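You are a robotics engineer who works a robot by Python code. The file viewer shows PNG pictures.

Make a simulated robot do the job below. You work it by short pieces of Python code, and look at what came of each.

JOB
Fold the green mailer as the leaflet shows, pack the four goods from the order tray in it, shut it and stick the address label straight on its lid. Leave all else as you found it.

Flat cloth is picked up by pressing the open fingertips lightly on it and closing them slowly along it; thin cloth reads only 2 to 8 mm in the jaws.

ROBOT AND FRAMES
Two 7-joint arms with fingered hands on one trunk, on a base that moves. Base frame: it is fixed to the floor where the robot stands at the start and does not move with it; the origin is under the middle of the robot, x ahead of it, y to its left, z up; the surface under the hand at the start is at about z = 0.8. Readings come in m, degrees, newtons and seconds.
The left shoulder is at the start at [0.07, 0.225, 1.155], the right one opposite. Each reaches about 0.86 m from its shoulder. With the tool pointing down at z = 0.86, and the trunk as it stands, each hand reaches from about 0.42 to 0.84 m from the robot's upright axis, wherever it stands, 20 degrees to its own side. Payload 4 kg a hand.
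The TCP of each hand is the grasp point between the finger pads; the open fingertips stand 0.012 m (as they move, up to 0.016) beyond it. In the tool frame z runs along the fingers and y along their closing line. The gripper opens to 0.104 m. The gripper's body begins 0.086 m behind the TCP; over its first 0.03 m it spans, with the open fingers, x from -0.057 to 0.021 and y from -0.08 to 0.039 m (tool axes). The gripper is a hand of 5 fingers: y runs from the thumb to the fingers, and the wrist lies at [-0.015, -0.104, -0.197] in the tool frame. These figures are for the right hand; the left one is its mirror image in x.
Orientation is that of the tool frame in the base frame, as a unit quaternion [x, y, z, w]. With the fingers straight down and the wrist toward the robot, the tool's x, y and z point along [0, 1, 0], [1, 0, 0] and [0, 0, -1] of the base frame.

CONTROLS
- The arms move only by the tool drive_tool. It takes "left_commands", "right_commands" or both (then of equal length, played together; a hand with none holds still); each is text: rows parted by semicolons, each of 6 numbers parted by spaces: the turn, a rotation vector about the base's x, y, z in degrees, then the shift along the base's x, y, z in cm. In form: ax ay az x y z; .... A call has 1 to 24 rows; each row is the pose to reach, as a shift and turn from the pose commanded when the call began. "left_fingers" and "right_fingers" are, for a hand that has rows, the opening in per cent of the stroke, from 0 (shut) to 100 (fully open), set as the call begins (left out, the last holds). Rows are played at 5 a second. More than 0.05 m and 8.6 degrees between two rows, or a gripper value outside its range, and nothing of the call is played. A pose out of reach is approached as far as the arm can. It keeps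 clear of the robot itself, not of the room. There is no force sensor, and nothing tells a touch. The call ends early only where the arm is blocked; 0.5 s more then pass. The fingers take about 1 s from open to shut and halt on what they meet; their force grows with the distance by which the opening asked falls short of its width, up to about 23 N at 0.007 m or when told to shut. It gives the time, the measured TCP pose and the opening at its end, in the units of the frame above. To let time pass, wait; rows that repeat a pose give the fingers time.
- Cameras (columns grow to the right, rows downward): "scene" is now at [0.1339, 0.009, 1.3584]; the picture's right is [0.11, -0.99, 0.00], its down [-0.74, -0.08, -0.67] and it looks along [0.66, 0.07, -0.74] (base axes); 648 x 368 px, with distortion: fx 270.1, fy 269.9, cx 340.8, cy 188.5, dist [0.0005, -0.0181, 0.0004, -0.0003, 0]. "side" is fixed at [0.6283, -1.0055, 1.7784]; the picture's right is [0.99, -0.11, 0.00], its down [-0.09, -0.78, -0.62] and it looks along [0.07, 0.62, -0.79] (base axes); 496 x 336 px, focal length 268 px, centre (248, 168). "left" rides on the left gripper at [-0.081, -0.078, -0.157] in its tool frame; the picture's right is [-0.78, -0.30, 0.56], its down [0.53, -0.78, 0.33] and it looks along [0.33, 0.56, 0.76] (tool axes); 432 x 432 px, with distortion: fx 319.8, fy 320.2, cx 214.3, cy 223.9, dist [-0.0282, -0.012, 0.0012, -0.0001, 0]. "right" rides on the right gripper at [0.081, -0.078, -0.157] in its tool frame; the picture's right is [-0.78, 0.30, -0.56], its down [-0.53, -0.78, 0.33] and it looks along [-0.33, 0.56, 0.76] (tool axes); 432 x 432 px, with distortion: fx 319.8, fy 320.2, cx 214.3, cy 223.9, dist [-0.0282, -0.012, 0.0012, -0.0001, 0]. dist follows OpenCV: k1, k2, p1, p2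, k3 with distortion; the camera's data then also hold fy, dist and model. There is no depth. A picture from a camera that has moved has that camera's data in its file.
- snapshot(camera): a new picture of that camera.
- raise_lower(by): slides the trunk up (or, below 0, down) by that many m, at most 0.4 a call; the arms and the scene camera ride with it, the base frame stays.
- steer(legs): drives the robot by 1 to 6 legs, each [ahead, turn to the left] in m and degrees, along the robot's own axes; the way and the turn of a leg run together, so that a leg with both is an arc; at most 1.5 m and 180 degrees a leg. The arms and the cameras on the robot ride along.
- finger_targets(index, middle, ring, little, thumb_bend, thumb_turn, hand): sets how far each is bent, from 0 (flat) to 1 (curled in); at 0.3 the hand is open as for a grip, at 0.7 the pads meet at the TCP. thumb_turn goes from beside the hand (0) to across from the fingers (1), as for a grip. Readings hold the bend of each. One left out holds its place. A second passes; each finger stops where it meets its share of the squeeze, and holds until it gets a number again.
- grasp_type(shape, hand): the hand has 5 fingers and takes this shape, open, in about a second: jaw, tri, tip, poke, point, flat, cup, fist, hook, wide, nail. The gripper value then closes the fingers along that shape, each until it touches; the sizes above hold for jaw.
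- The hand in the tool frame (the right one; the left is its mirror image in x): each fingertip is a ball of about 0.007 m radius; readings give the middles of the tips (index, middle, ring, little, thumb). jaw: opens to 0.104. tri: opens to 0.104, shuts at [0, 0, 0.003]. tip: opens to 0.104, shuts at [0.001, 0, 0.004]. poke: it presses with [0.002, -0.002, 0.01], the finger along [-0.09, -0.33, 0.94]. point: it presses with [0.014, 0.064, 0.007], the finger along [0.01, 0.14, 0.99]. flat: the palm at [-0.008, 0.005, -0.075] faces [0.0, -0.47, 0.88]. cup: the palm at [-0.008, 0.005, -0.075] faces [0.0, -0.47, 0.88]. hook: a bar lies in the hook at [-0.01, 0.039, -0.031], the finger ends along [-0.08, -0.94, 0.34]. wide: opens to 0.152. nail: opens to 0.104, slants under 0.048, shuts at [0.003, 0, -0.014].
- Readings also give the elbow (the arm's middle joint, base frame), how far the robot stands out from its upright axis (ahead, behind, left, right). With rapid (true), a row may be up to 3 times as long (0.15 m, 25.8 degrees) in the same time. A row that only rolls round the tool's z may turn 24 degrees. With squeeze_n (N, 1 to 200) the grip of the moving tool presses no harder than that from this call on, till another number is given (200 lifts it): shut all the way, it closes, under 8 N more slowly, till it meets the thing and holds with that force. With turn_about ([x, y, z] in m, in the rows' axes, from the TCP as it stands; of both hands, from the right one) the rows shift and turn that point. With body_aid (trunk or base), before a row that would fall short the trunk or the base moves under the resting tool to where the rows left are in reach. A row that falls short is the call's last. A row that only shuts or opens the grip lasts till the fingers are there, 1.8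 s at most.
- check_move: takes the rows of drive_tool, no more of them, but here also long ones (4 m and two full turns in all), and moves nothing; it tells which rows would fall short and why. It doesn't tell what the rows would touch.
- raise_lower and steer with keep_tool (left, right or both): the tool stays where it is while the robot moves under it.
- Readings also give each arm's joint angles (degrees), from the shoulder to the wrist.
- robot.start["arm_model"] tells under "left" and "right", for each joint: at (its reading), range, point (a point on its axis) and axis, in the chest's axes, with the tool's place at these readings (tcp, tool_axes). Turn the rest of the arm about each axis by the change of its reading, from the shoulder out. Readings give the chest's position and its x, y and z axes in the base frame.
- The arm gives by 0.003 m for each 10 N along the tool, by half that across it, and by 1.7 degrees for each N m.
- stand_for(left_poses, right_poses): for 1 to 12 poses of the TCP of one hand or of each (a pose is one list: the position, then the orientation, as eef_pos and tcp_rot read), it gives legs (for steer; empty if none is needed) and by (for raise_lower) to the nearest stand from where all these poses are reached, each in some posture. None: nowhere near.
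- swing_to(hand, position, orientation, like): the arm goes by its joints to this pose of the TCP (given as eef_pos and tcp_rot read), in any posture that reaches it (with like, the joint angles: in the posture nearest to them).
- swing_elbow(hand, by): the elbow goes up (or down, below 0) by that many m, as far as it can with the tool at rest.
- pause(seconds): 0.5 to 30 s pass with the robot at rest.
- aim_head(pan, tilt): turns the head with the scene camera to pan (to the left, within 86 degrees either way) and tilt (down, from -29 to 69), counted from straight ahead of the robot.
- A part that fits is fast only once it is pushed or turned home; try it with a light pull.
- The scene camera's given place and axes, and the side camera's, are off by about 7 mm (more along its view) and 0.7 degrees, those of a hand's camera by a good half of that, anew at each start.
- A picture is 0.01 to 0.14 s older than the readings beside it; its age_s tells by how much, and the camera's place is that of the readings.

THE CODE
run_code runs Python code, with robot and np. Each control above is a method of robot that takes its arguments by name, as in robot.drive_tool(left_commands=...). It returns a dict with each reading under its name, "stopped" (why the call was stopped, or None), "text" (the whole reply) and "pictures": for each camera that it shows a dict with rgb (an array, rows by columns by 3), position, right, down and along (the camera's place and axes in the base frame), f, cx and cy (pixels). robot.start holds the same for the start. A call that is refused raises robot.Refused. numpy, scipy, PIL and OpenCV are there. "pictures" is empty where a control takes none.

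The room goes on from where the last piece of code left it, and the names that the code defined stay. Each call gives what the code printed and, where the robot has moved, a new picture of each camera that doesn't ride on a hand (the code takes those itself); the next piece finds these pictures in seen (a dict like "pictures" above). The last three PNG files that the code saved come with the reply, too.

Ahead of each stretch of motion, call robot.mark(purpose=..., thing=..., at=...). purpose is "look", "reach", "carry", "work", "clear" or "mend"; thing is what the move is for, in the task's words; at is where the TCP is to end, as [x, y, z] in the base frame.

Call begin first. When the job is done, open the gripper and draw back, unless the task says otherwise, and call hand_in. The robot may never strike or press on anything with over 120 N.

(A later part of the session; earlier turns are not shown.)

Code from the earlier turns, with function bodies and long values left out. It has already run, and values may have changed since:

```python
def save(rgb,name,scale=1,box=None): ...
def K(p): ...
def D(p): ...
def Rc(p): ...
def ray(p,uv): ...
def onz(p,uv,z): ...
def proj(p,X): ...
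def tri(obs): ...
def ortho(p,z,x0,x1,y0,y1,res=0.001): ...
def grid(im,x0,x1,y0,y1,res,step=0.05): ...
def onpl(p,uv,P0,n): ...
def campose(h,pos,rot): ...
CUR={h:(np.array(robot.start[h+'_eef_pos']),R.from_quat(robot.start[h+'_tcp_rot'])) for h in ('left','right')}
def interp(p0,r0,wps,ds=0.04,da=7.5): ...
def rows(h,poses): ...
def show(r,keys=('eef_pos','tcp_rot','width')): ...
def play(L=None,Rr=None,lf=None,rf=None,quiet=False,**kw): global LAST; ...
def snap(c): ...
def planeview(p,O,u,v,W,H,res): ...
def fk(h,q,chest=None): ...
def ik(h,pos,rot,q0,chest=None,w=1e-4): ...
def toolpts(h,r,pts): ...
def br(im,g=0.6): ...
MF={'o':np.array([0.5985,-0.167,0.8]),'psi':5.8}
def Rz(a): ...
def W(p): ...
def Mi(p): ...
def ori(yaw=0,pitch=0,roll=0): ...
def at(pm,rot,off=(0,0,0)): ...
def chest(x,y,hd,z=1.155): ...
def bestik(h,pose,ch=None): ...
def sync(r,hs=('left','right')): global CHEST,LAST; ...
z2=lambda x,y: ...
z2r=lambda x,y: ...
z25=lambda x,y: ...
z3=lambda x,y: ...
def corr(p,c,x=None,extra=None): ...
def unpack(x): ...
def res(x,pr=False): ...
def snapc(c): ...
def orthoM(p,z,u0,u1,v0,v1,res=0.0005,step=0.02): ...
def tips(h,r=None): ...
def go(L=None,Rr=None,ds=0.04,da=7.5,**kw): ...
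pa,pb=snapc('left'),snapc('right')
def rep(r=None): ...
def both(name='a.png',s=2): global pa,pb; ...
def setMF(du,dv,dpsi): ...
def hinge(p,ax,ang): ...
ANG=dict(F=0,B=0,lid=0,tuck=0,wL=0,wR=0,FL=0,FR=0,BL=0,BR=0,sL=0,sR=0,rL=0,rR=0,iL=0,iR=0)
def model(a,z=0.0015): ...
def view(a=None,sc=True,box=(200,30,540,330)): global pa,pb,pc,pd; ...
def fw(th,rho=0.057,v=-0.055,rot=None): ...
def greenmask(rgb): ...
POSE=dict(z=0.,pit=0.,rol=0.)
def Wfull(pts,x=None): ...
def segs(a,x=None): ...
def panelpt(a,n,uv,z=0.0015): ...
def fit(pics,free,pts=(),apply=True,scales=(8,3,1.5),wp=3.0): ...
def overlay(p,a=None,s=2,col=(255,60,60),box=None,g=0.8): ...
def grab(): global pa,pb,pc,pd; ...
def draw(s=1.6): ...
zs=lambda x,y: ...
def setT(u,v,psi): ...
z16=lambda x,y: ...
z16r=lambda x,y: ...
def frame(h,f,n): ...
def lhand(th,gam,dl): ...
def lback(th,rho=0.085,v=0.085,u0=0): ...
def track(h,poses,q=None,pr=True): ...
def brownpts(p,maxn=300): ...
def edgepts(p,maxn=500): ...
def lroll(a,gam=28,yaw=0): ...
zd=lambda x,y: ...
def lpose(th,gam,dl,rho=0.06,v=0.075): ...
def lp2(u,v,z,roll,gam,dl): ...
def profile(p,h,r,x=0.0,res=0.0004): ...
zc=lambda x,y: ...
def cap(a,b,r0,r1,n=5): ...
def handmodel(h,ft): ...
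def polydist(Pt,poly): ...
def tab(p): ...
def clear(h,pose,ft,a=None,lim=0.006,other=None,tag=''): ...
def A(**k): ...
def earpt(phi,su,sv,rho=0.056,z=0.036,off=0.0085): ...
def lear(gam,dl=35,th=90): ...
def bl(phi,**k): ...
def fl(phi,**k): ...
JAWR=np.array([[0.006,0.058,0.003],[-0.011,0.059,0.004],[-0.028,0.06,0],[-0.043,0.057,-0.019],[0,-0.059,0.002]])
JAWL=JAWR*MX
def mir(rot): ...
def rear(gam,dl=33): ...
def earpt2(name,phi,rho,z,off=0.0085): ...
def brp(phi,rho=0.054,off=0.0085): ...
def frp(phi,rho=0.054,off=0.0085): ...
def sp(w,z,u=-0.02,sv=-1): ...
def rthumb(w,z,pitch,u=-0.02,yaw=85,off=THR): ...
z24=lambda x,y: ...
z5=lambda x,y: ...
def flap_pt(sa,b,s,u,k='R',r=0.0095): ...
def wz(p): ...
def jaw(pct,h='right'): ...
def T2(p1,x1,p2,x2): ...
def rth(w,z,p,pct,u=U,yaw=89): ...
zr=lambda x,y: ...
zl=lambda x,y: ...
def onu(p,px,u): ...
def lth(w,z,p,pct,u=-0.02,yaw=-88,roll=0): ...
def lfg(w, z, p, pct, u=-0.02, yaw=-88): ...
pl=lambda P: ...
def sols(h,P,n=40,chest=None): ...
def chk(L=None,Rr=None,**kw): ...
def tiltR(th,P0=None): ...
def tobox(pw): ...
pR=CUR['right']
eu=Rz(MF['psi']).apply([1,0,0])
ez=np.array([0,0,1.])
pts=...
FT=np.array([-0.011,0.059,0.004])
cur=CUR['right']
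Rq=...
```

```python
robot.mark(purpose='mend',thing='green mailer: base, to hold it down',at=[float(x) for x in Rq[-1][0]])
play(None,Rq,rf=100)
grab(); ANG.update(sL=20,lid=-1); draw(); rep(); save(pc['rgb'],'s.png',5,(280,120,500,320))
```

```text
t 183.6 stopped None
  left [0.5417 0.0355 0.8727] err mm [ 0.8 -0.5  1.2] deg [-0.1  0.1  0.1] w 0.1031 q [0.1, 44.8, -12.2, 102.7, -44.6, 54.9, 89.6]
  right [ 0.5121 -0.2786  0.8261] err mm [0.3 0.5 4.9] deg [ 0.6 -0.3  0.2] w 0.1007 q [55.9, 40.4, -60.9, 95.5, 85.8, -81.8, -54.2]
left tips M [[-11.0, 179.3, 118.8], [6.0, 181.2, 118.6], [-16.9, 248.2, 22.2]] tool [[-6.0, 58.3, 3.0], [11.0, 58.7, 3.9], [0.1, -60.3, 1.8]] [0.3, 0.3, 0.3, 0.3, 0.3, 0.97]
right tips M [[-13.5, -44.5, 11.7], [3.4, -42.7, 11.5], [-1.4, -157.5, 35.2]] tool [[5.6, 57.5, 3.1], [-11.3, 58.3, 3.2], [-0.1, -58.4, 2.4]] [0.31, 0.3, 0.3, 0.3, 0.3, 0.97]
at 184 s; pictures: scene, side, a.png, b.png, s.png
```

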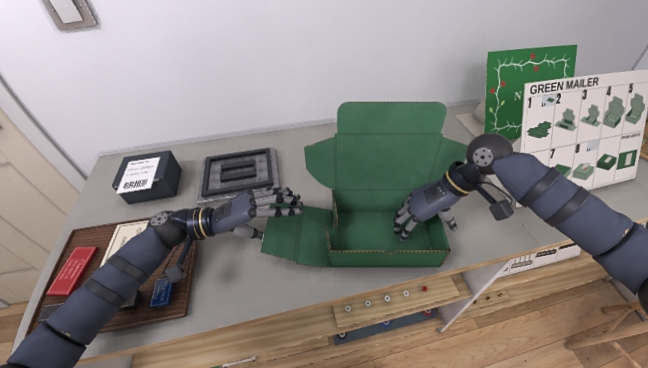

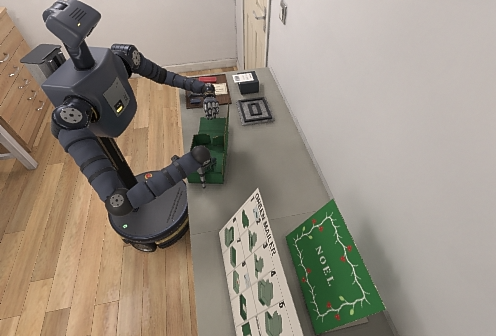

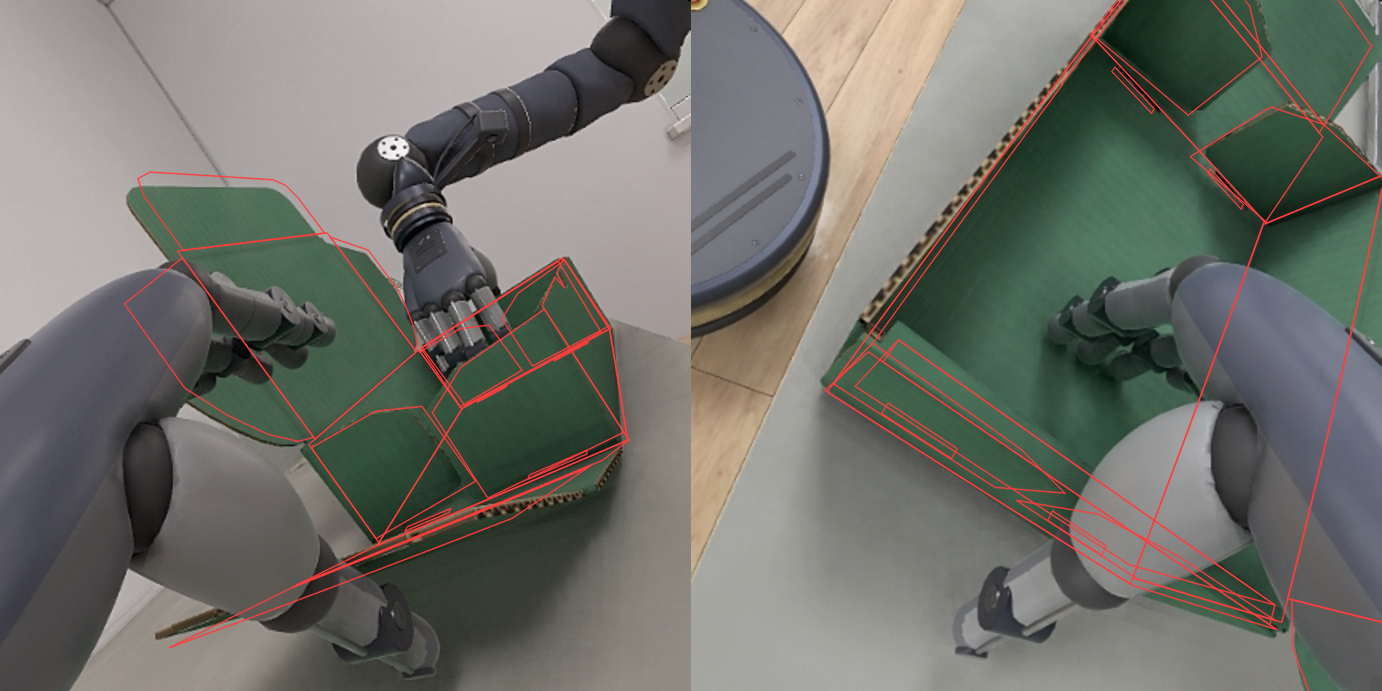

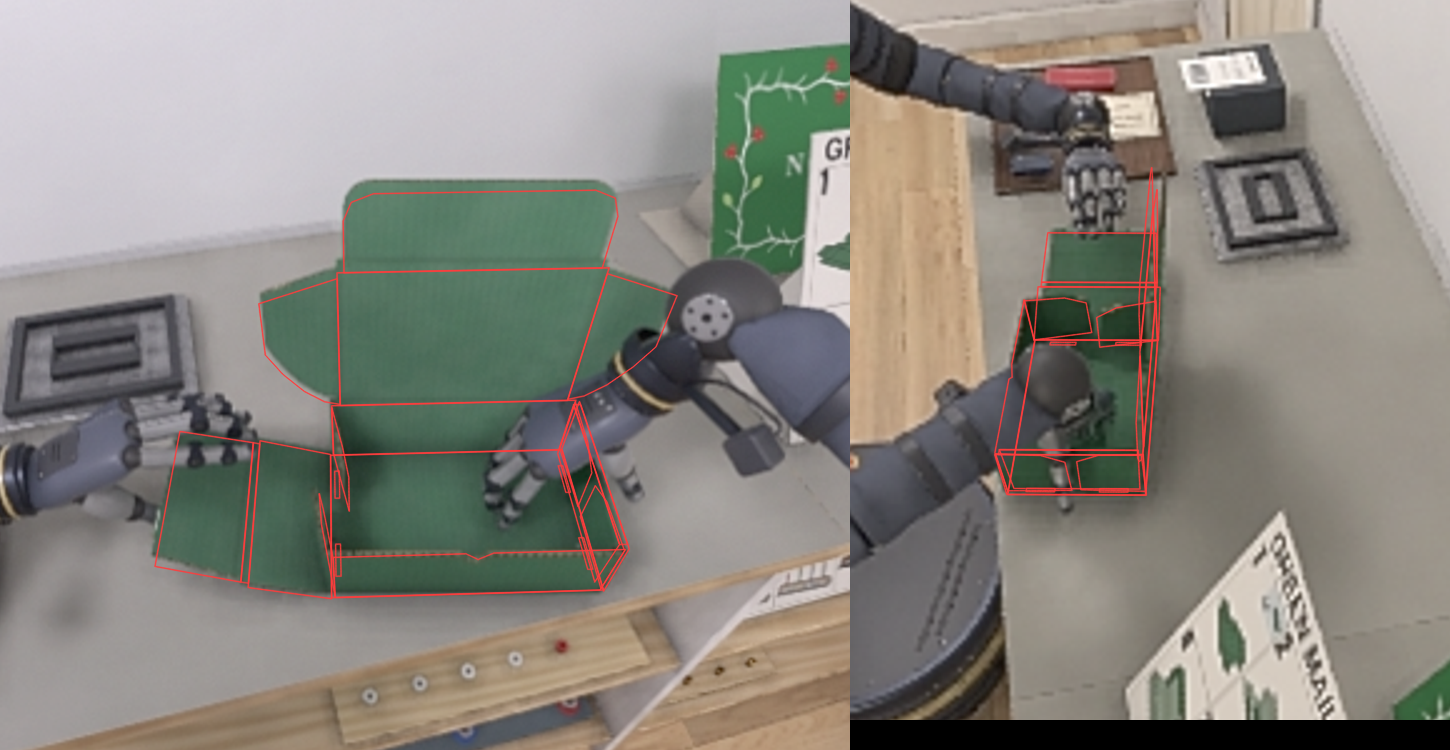

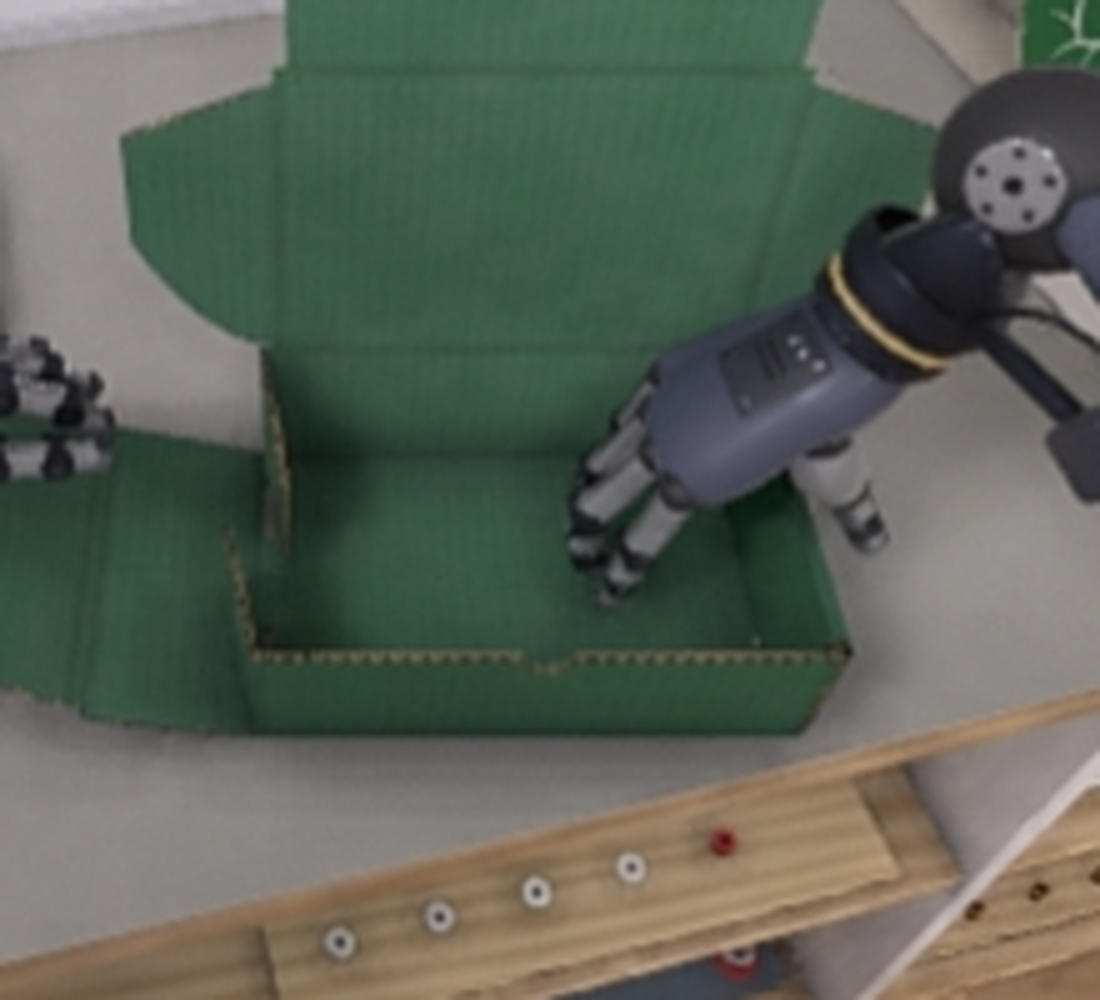

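```python
pts=[(pb,'F',(-0.15,-0.1155,0),z16r(860,319)),(pb,'base',(-0.078,-0.1195,0),z16r(821,381)),(pb,'sR',(0.078,-0.192,0),z16r(1275,637)),
(pa,'F',(-0.15,-0.1155,0),z16(567,260)),(pa,'iL',(-0.0705,0.2695),z16(478,515)),(pa,'iL',(0.0705,0.2695),z16(157,635)),(pa,'B',(0.1505,0.1155),z16(302,447)),
(pc,'base',(-0.078,-0.1185,0),z5(802,735)),(pc,'base',(-0.078,0.1155,0),z5(252,735)),(pc,'F',(-0.15,0.1155),z5(253,657)),(pc,'F',(-0.15,-0.1155),z5(848,655)),(pc,'wL',(0.271,0.1715),z5(121,138)),(pc,'B',(0.1505,0.1155),z5(262,345))]
d=fit([pa,pb,pc],['u','v','psi','F','B','sL','lid','BL','FL'],pts,wp=4)
draw(); rep()
```

```text
{'u': 0.5, 'v': 0.8, 'psi': -1.3, 'F': 87.8, 'B': 84.9, 'sL': 21.7, 'lid': -0.1, 'BL': 96.4, 'FL': 80.5}
  resid sR (0.078, -0.192, 0) [-2.5 -1.6]
  resid F (-0.15, -0.1155, 0) [ 1.1 -3. ]
box in table frame [-67.5 -11.8] -13.5
left tips M [[-15.5, 178.2, 118.8], [1.4, 180.5, 118.6], [-23.0, 246.9, 22.2]] tool [[-6.0, 58.3, 3.0], [11.0, 58.7, 3.9], [0.1, -60.3, 1.8]] [0.3, 0.3, 0.3, 0.3, 0.3, 0.97]
right tips M [[-13.0, -45.6, 11.7], [3.8, -43.5, 11.5], [1.6, -158.3, 35.2]] tool [[5.6, 57.5, 3.1], [-11.3, 58.3, 3.2], [-0.1, -58.4, 2.4]] [0.31, 0.3, 0.3, 0.3, 0.3, 0.97]
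at 184 s; pictures: a.png, b.png
```

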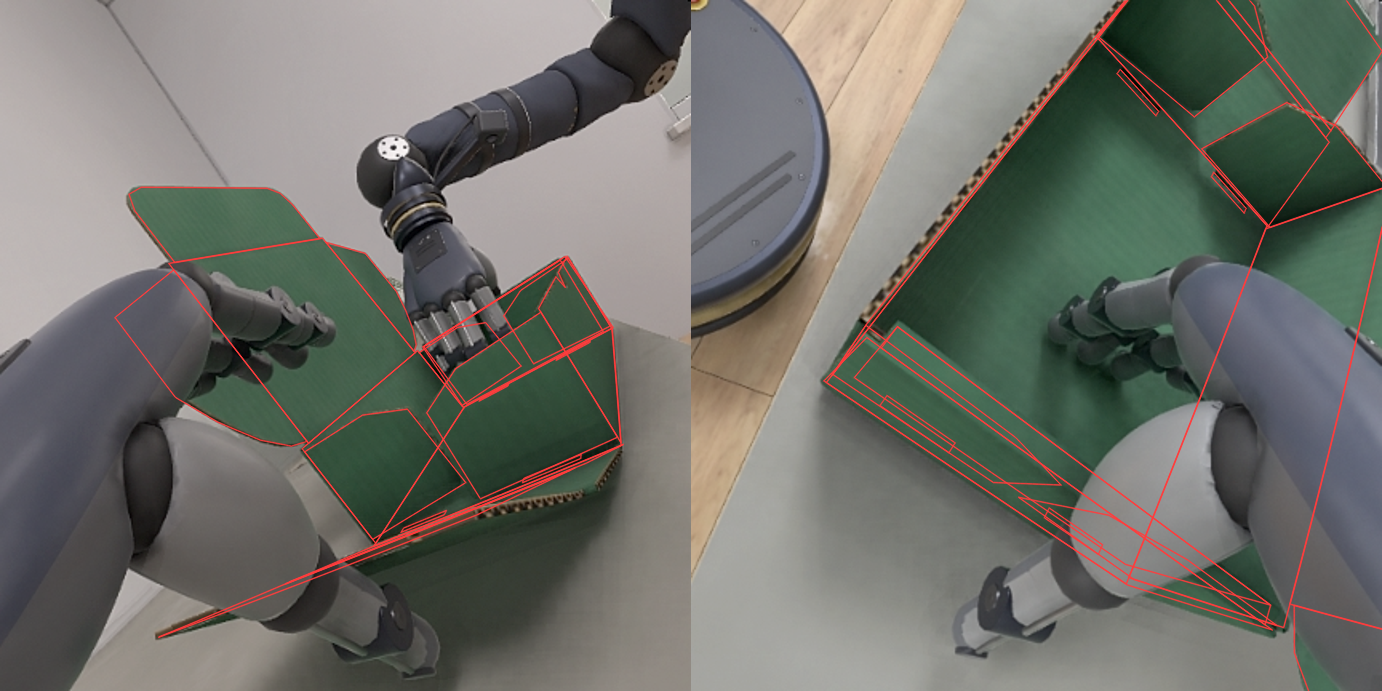

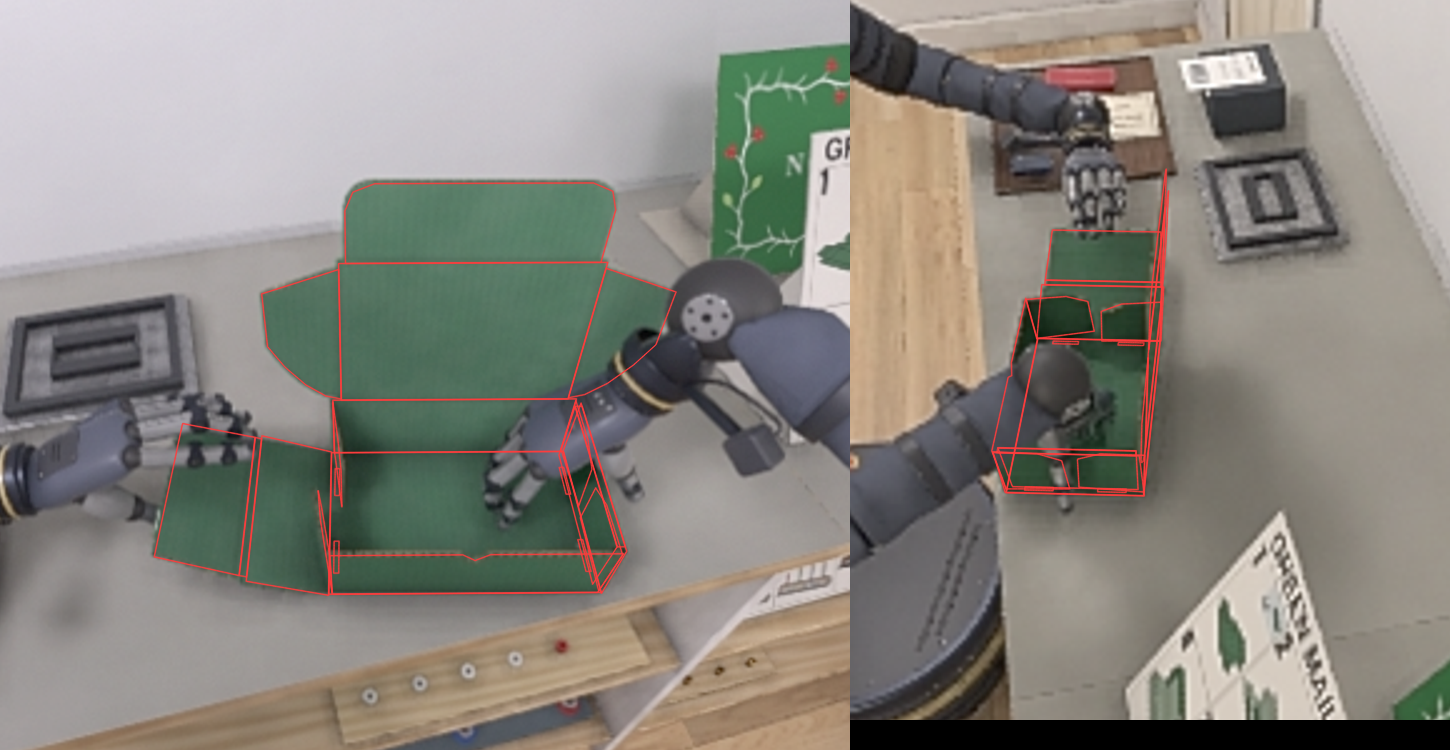

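```python
Y=-87
l1=[lth(0.113,0.044,55,100,yaw=-82),lth(0.096,0.067,55,100,yaw=-83),lth(0.073,0.089,55,100,yaw=-84),lth(0.046,0.105,55,100,yaw=-85),lth(0.018,0.113,55,100,yaw=-86),lth(-0.006,0.114,55,100,yaw=Y),lth(0.025,0.117,55,100,yaw=Y),lth(0.066,0.117,55,100,yaw=Y)]
l2=[lfg(0.055,0.172,56,32,yaw=Y),lfg(0.08,0.148,57,32,yaw=Y),lfg(0.08,0.124,58,32,yaw=Y),lfg(0.06,0.114,58,32,yaw=Y),lfg(0.034,0.116,58,32,yaw=Y),lfg(0.012,0.117,58,32,yaw=-88),lfg(-0.005,0.115,58,32,yaw=-88),lth(0.009,0.068,55,32,yaw=-89),lth(0.008,0.066,48,32,yaw=-89),lth(0.008,0.064,41,32,yaw=-89)]
l3=[lth(0.008,z,p,32,yaw=-89) for z,p in((0.062,34),(0.060,27),(0.058,20),(0.056,13),(0.052,6),(0.046,0))]
st=[(25,0),(40,2),(55,5),(68,8),(82,12),(90,30),(75,20),(60,15)]
for P,(sa,b) in zip(l1,st): clear('left',P,JAWL,A(sL=sa,rL=b/4,iL=b*3/4),other=(CUR['right'],JAWR),tag='l1 %d'%sa)
st=[(58,15)]*3+[(58,16),(72,20),(85,24),(90,32),(90,48),(90,62),(90,76),(90,90),(90,102),(90,112),(90,122),(90,132),(90,140)]
for P,(sa,b) in zip(l2+l3,st): clear('left',P,jaw(32,'left'),A(sL=sa,rL=b/4,iL=b*3/4),other=(CUR['right'],JAWR),tag='l2 %d %d'%(sa,b))
chk(l1+l2+l3)
print([np.round(np.linalg.norm(a[0]-b[0]),3) for a,b in zip([CUR['left']]+l1+l2+l3,l1+l2+l3)])
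```

```text
l1 25 iL/th -10; iL/thT -0
l1 40 iL/th -0; iL/thT 3
l1 55 iL/th 5; iL/thT 3
l1 68 iL/th 5; iL/thT -1
l1 82 iL/thT -0
l1 90 iL/thT 2
l1 75 iL/thT -1
l1 60 iL/thT 4
l2 58 15 
l2 58 15 
l2 58 15 
l2 58 16 iL/idx -0; iL/idxT -3; iL/mid -2; iL/midT -3; iL/ring 1; iL/ringT -0
l2 72 20 iL/idxT 3; iL/midT 3
l2 85 24 
l2 90 32 iL/idxT 6
l2 90 48 FL/thT -6; sL/thT -0; rL/thT 2; iL/idxT -2; iL/midT -2; iL/ringT 2
l2 90 62 FL/th 5; FL/thT -8; sL/thT -1; rL/thT 3; iL/idxT -2; iL/midT -2; iL/ringT 2
l2 90 76 FL/th 4; FL/thT -8; sL/thT -1; rL/thT 4; iL/idxT -2; iL/midT -2; iL/ringT 2
l2 90 90 FL/th 2; FL/thT -8; sL/thT -1; rL/thT 6; iL/idxT -2; iL/midT -2; iL/ringT 2
l2 90 102 FL/th 1; FL/thT -8; sL/thT -1; iL/idxT -2; iL/midT -2; iL/ringT 2
l2 90 112 FL/th -1; FL/thT -8; sL/th 5; sL/thT -1; iL/idxT -3; iL/midT -3; iL/ringT 1
l2 90 122 FL/th -2; FL/thT -8; sL/th 4; sL/thT -1; rL/th 5; iL/idxT -2; iL/midT -2; iL/ringT 1
l2 90 132 FL/th -5; FL/thT -8; sL/th 2; sL/thT -1; rL/th 5; iL/idx 6; iL/idxT -3; iL/midT -3; iL/ringT 0
l2 90 140 FL/th -6; FL/thT -8; sL/th 1; sL/thT -1; rL/th 4; iL/idx 5; iL/idxT -4; iL/mid 6; iL/midT -4; iL/ringT -1
every row is in reach
[np.float64(0.027), np.float64(0.029), np.float64(0.032), np.float64(0.031), np.float64(0.029), np.float64(0.024), np.float64(0.031), np.float64(0.041), np.float64(0.04), np.float64(0.035), np.float64(0.024), np.float64(0.022), np.float64(0.026), np.float64(0.022), np.float64(0.017), np.float64(0.016), np.float64(0.005), np.float64(0.005), np.float64(0.005), np.float64(0.005), np.float64(0.005), np.float64(0.005), np.float64(0.007), np.float64(0.009)]
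at 184 s; pictures: scene, side
```

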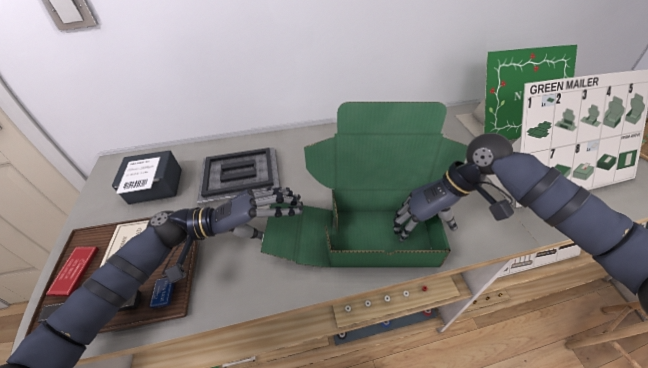

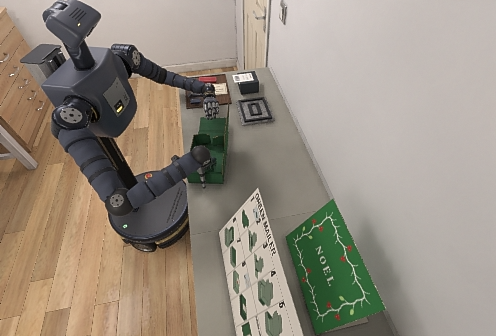

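```python
robot.mark(purpose='work',thing='green mailer: left side wall',at=[float(x) for x in l1[-1][0]])
play(l1)
grab(); ANG.update(sL=58,rL=3,iL=10,FL=88); draw(); rep()
```

```text
t 186.2 stopped None
  left [ 0.5301 -0.027   0.966 ] err mm [-1.4 -1.2 -0.5] deg [-0.1 -0.1  0.1] w 0.1031 q [17.0, 45.9, -21.9, 110.1, -48.6, 51.0, 106.4]
  right [ 0.5117 -0.279   0.8262] err mm [-0.1  0.1  5. ] deg [ 1.  -0.3  0.4] w 0.1013 q [55.7, 40.4, -60.9, 95.4, 85.9, -81.7, -54.5]
left tips M [[-23.7, 114.9, 212.1], [-6.7, 114.8, 211.9], [-20.7, 184.8, 116.5]] tool [[-6.0, 58.3, 3.0], [11.0, 58.7, 3.9], [0.6, -60.0, 0.6]] [0.3, 0.3, 0.3, 0.3, 0.33, 0.97]
right tips M [[-13.4, -45.9, 12.2], [2.6, -43.2, 11.5], [1.4, -158.7, 35.0]] tool [[5.6, 57.5, 3.1], [-10.6, 59.0, 3.5], [-0.1, -58.4, 2.4]] [0.31, 0.3, 0.3, 0.3, 0.3, 0.97]
at 186 s; pictures: scene, side, a.png, b.png
```

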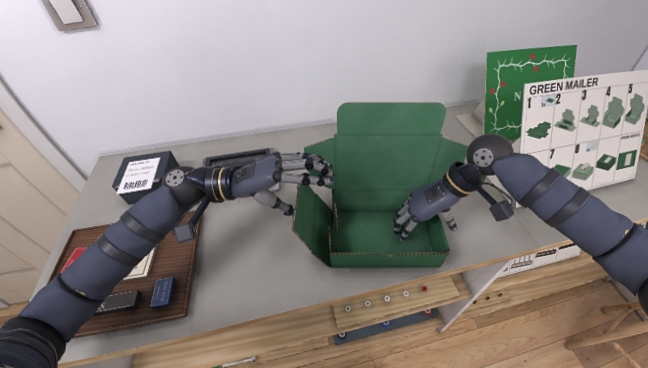

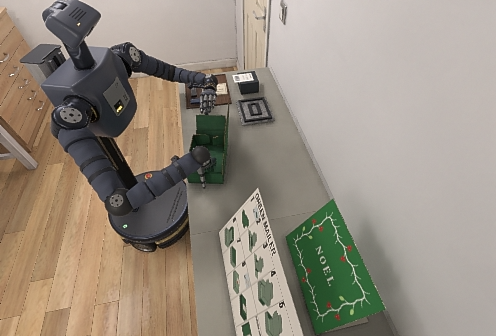

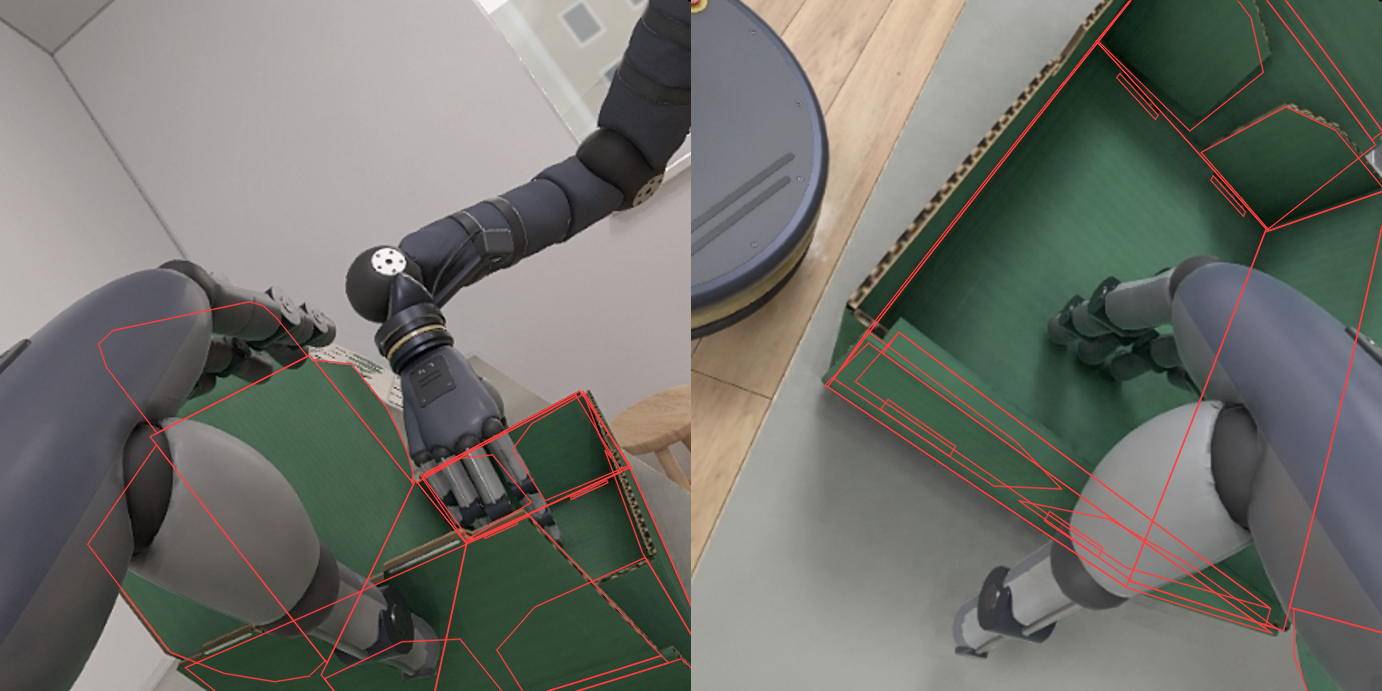

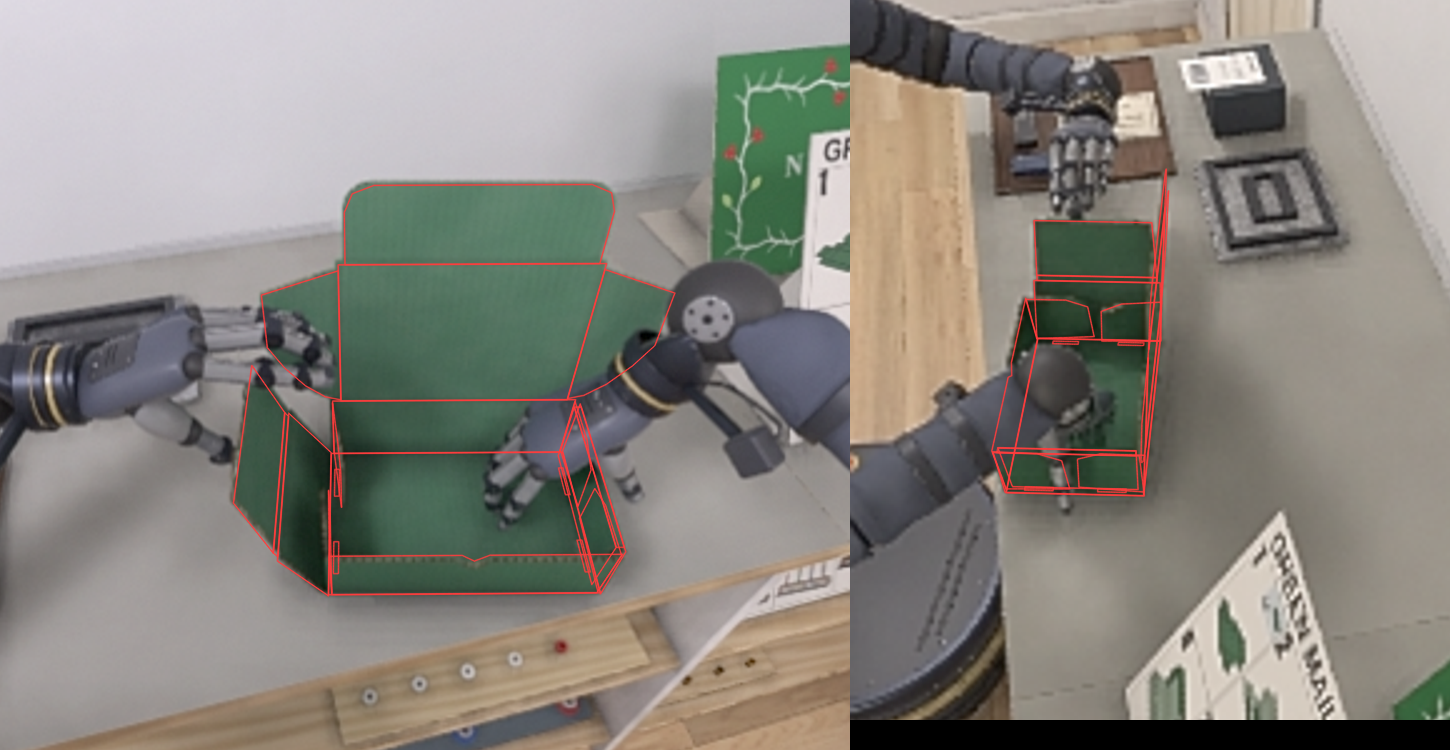

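```python
robot.mark(purpose='work',thing='green mailer: left side wall and inner flap',at=[float(x) for x in l2[-1][0]])
play(l2,lf=32,squeeze_n=200)
grab(); ANG.update(sL=90,rL=10,iL=66,FL=90); draw(); rep()
```

```text
t 188.8 stopped None
  left [ 0.5254 -0.0662  0.8843] err mm [1.1 1.5 2.3] deg [ 0.3 -0.7  0.1] w 0.0313 q [25.0, 43.3, -36.8, 106.5, -65.8, 48.7, 113.2]
  right [ 0.5116 -0.2779  0.827 ] err mm [-0.2  1.2  5.8] deg [ 0.9 -0.4  0.4] w 0.1015 q [55.7, 40.5, -60.8, 95.4, 85.9, -81.7, -54.5]
left tips M [[-24.6, 94.8, 94.9], [-8.3, 94.1, 96.5], [-18.9, 125.2, 69.9]] tool [[-5.9, 19.5, 2.7], [10.4, 21.3, 2.3], [0.1, -19.8, 2.0]] [0.61, 0.59, 0.63, 0.58, 0.58, 1.0]
right tips M [[-13.6, -44.9, 12.8], [2.4, -42.2, 12.2], [1.1, -157.7, 35.9]] tool [[5.6, 57.5, 3.1], [-10.6, 59.0, 3.5], [-0.1, -58.4, 2.4]] [0.31, 0.3, 0.3, 0.3, 0.3, 0.97]
at 189 s; pictures: scene, side, a.png, b.png
```

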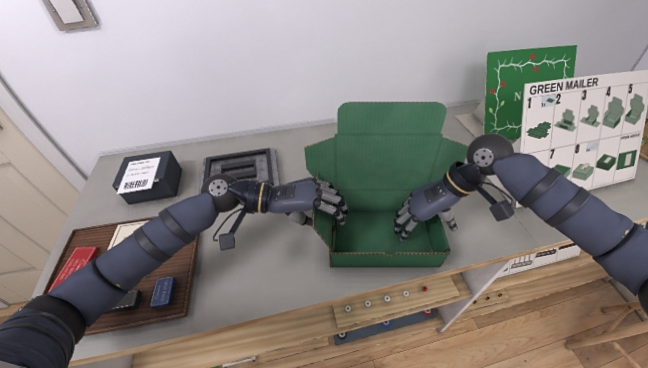

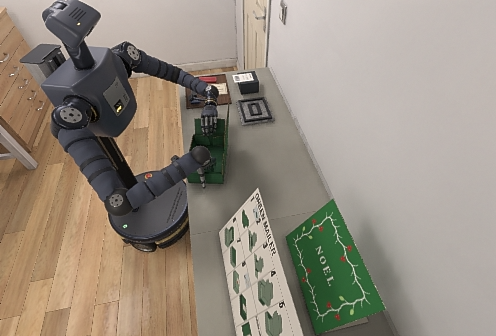

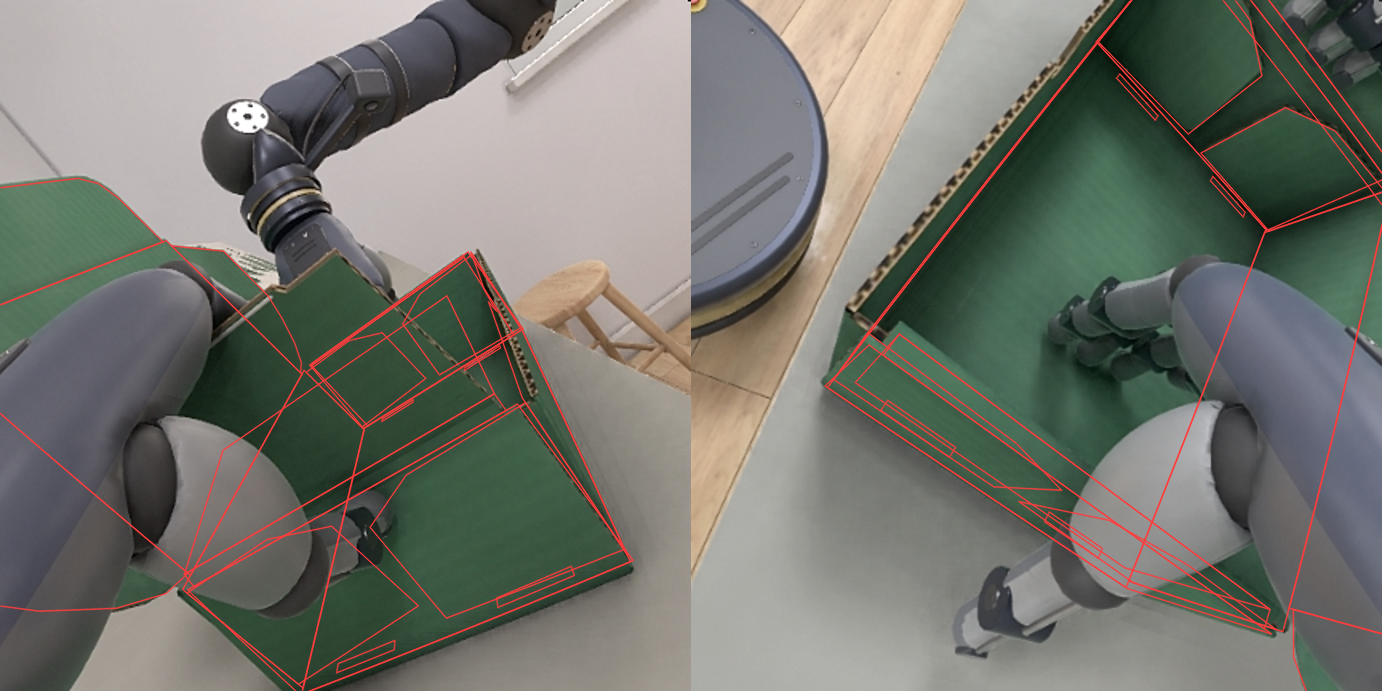

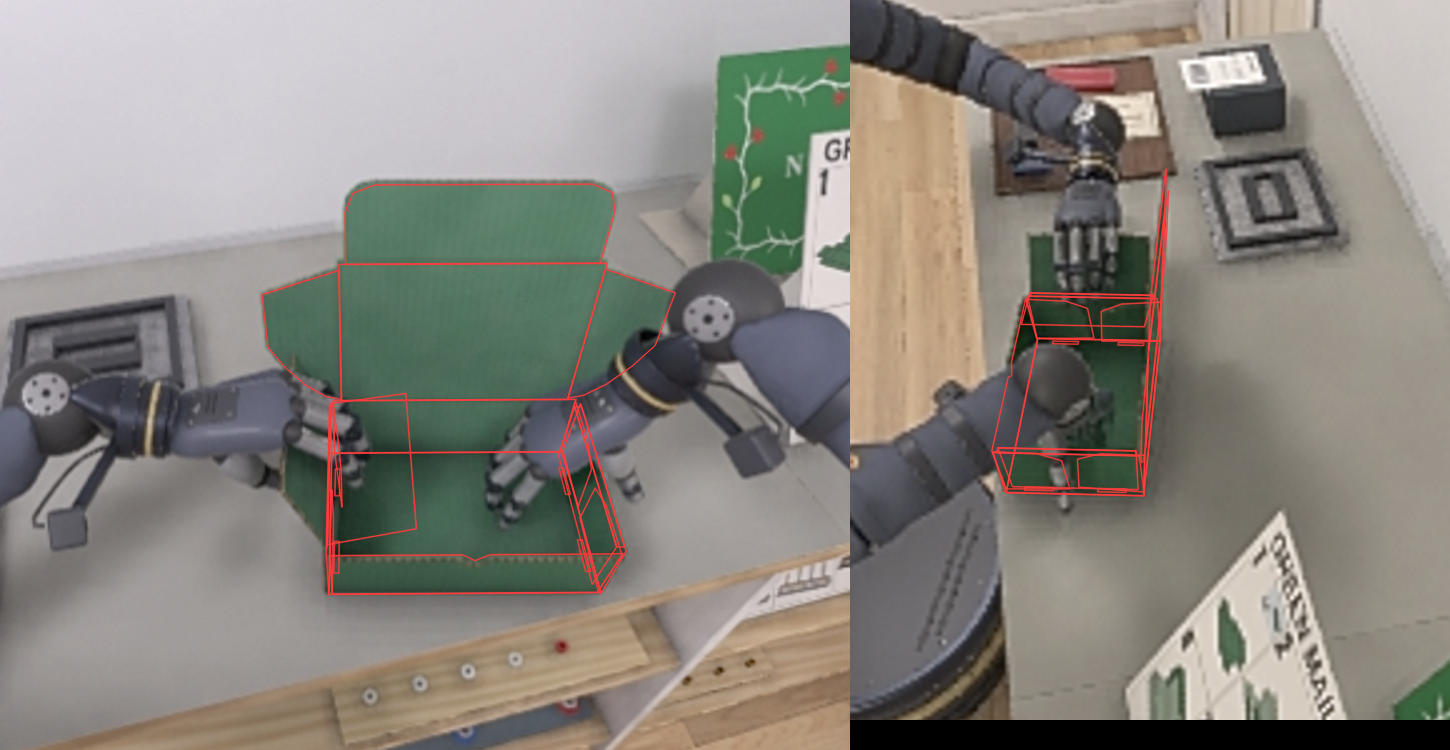

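```python
ANG.update(sL=92,rL=-5,iL=-20)
pts=[(pa,'iL',(-0.0705,0.2695),z16(334,250)),(pa,'sL',(-0.078,0.192,0),z16(527,402)),(pa,'base',(-0.078,0.1195,0),z16(633,570)),(pa,'sL',(0.078,0.192,0),z16(178,592)),(pc,'iL',(-0.0705,0.2695),zc(281,487)),(pb,'F',(-0.15,-0.1155,0),z16r(846,305)),(pa,'F',(-0.15,0.1155),z16(535,395))]
d=fit([pa,pb,pc],['u','v','psi','F','sL','iL'],pts,wp=5)
draw(); print(np.round(tips('left')*1000,1)); print('tip',wz(panelpt(ANG,'iL',(0,0.2695)))); save(pa['rgb'],'l.png',2.4)
```

```text
{'u': -0.9, 'v': 0.9, 'psi': -0.5, 'F': 84.6, 'sL': 89.9, 'iL': -16.7}
  resid sL (-0.078, 0.192, 0) [-5.   4.4]
  resid base (-0.078, 0.1195, 0) [ 2.9 -0.7]
  resid sL (0.078, 0.192, 0) [4.7 1. ]
  resid iL (-0.0705, 0.2695) [1.  2.6]
box in table frame [-68.1 -10.8] -13.9
[[-24.4  93.8  94.9]
 [ -8.1  93.1  96.5]
 [  9.4  98.3  95.2]
 [ 23.9  99.7 110.8]
 [-19.  124.2  69.9]]
tip [ 27.1 147.4]
at 189 s; pictures: a.png, b.png, l.png
```

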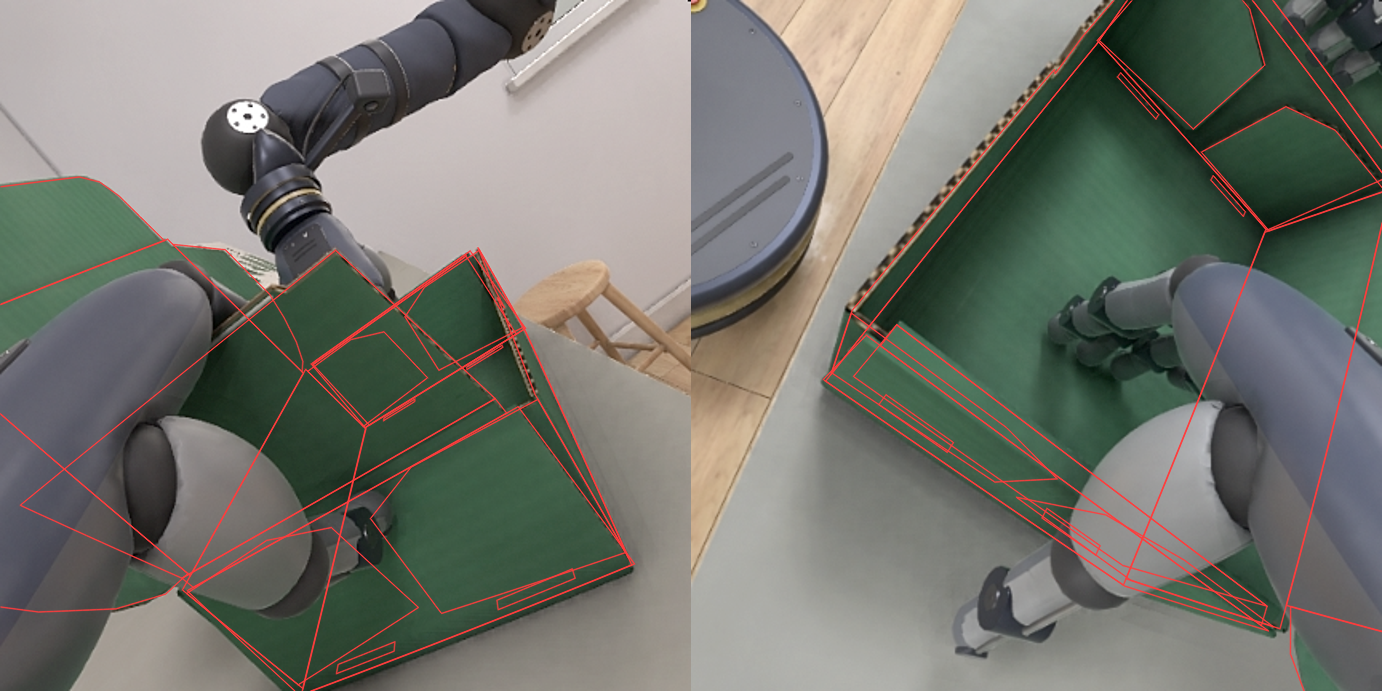

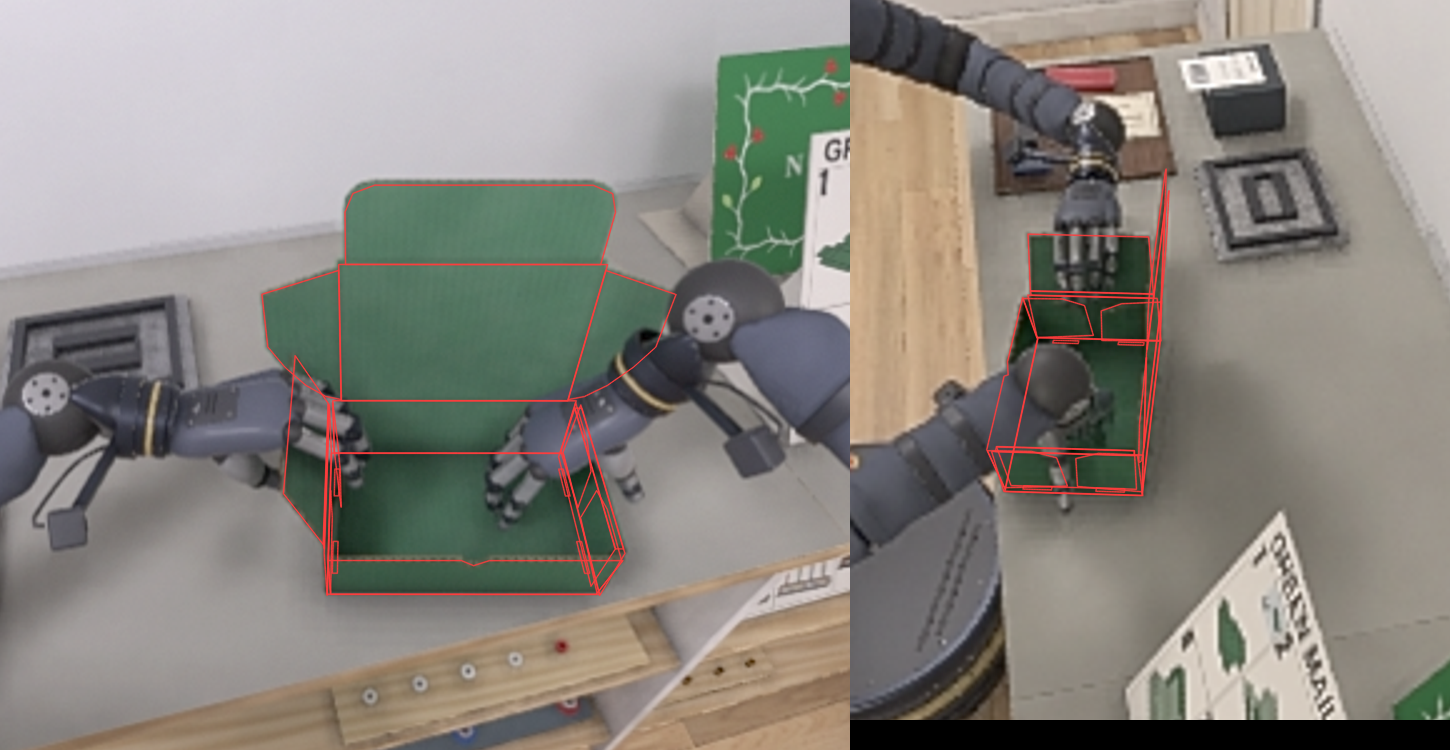

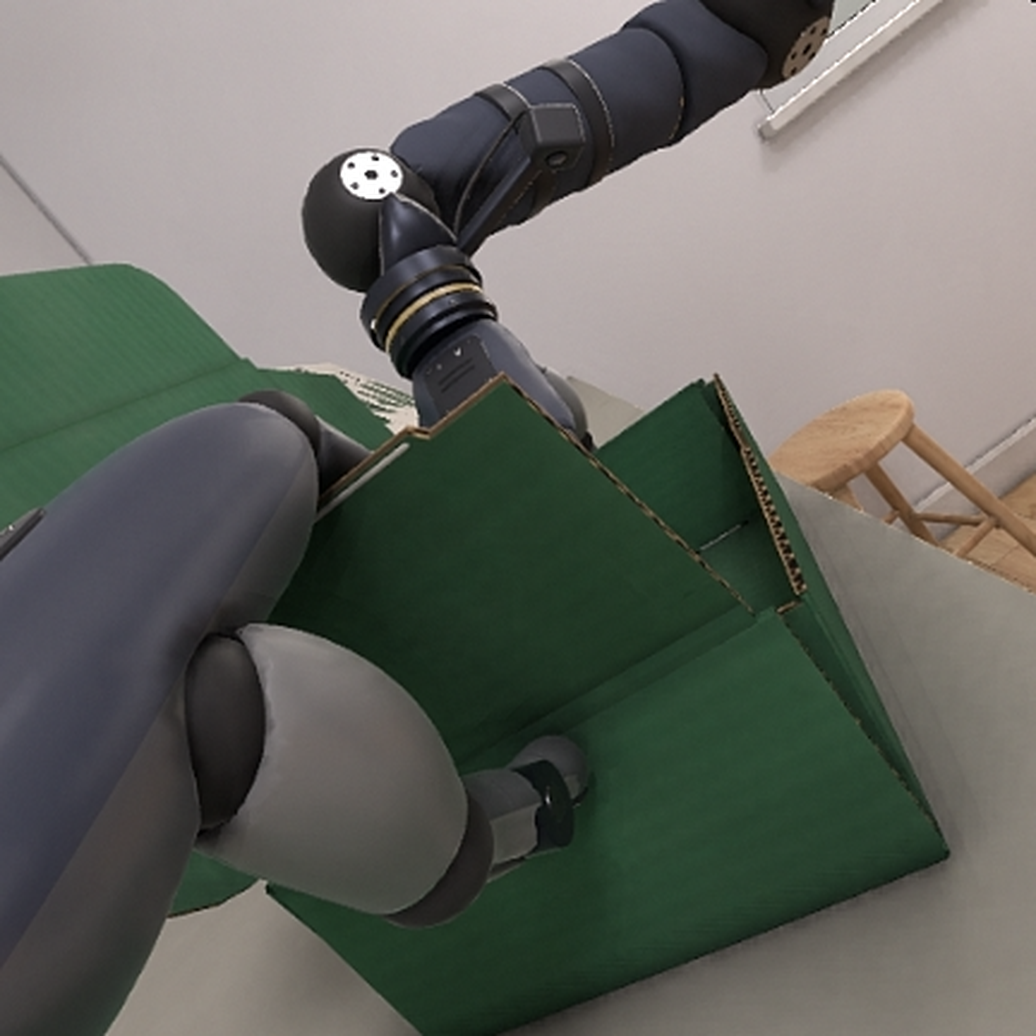

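```python
ANG.update(sL=60,rL=0,iL=2)
m1=[lth(0.038,0.075,44,32,yaw=-88),lth(0.066,0.094,49,32,yaw=-88),lfg(0.060,0.156,55,32,yaw=Y),lfg(0.092,0.153,60,32,yaw=Y),lfg(0.106,0.128,62,32,yaw=Y),lfg(0.096,0.106,62,32,yaw=Y)]
for P,sa in zip(m1,(69,60,60,60,60,60)): clear('left',P,jaw(32,'left'),A(sL=sa),lim=0.01,tag=str(sa))
m2=[lfg(0.068,0.108,62,32,yaw=Y),lfg(0.04,0.116,61,32,yaw=Y),lfg(0.014,0.118,59,32,yaw=-88),lfg(-0.005,0.116,58,32,yaw=-88),lth(0.009,0.069,55,32,yaw=-89),lth(0.008,0.066,48,32,yaw=-89),lth(0.008,0.064,41,32,yaw=-89)]
chk(m1+m2)
```

```text
69 sL/thT 3; rL/thT -0; iL/lit 8; iL/th 7; iL/thT -0
60 iL/th 9; iL/thT 3
60 
60 
60 
60 tray/wrist 9
every row is in reach
at 189 s; pictures: scene, side
```

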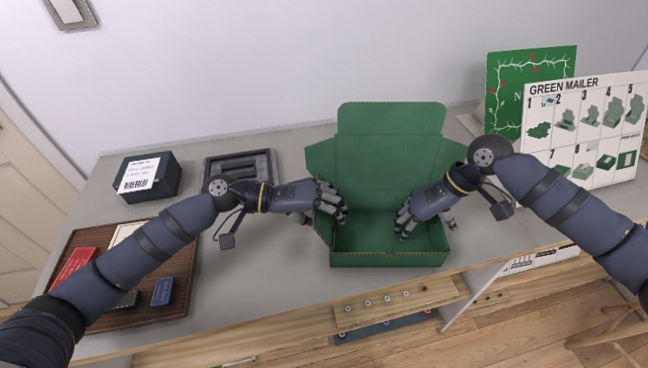

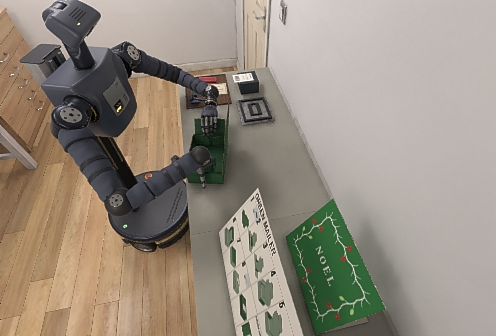

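```python
m1=m1[:3]+[lfg(0.094,0.153,58,32,yaw=Y),lfg(0.108,0.13,58,32,yaw=Y),lfg(0.098,0.11,58,32,yaw=Y)]
robot.mark(purpose='mend',thing='green mailer: left inner flap',at=[float(x) for x in m1[-1][0]])
play(m1)
grab(); draw(); rep()
```

```text
t 190.6 stopped None
  left [0.5449 0.0558 0.8906] err mm [ 3.8  1.1 -1.5] deg [-0.2 -0.1  0.1] w 0.0298 q [6.6, 46.1, -14.3, 95.3, -38.1, 67.4, 87.7]
  right [ 0.5117 -0.2771  0.8259] err mm [-0.1  2.   4.7] deg [ 1.  -0.4  0.3] w 0.1015 q [55.7, 40.5, -60.7, 95.4, 86.0, -81.6, -54.6]
left tips M [[-23.0, 218.2, 108.0], [-5.3, 218.5, 108.5], [-18.0, 244.0, 66.8]] tool [[-6.6, 23.0, 4.0], [11.1, 23.7, 4.3], [-0.3, -25.5, 4.0]] [0.57, 0.57, 0.57, 0.57, 0.59, 1.0]
right tips M [[-12.3, -45.0, 11.8], [3.7, -42.2, 11.3], [3.2, -157.7, 34.7]] tool [[5.6, 57.5, 3.1], [-10.6, 59.0, 3.5], [-0.1, -58.4, 2.4]] [0.31, 0.3, 0.3, 0.3, 0.3, 0.97]
at 191 s; pictures: scene, side, a.png, b.png
```

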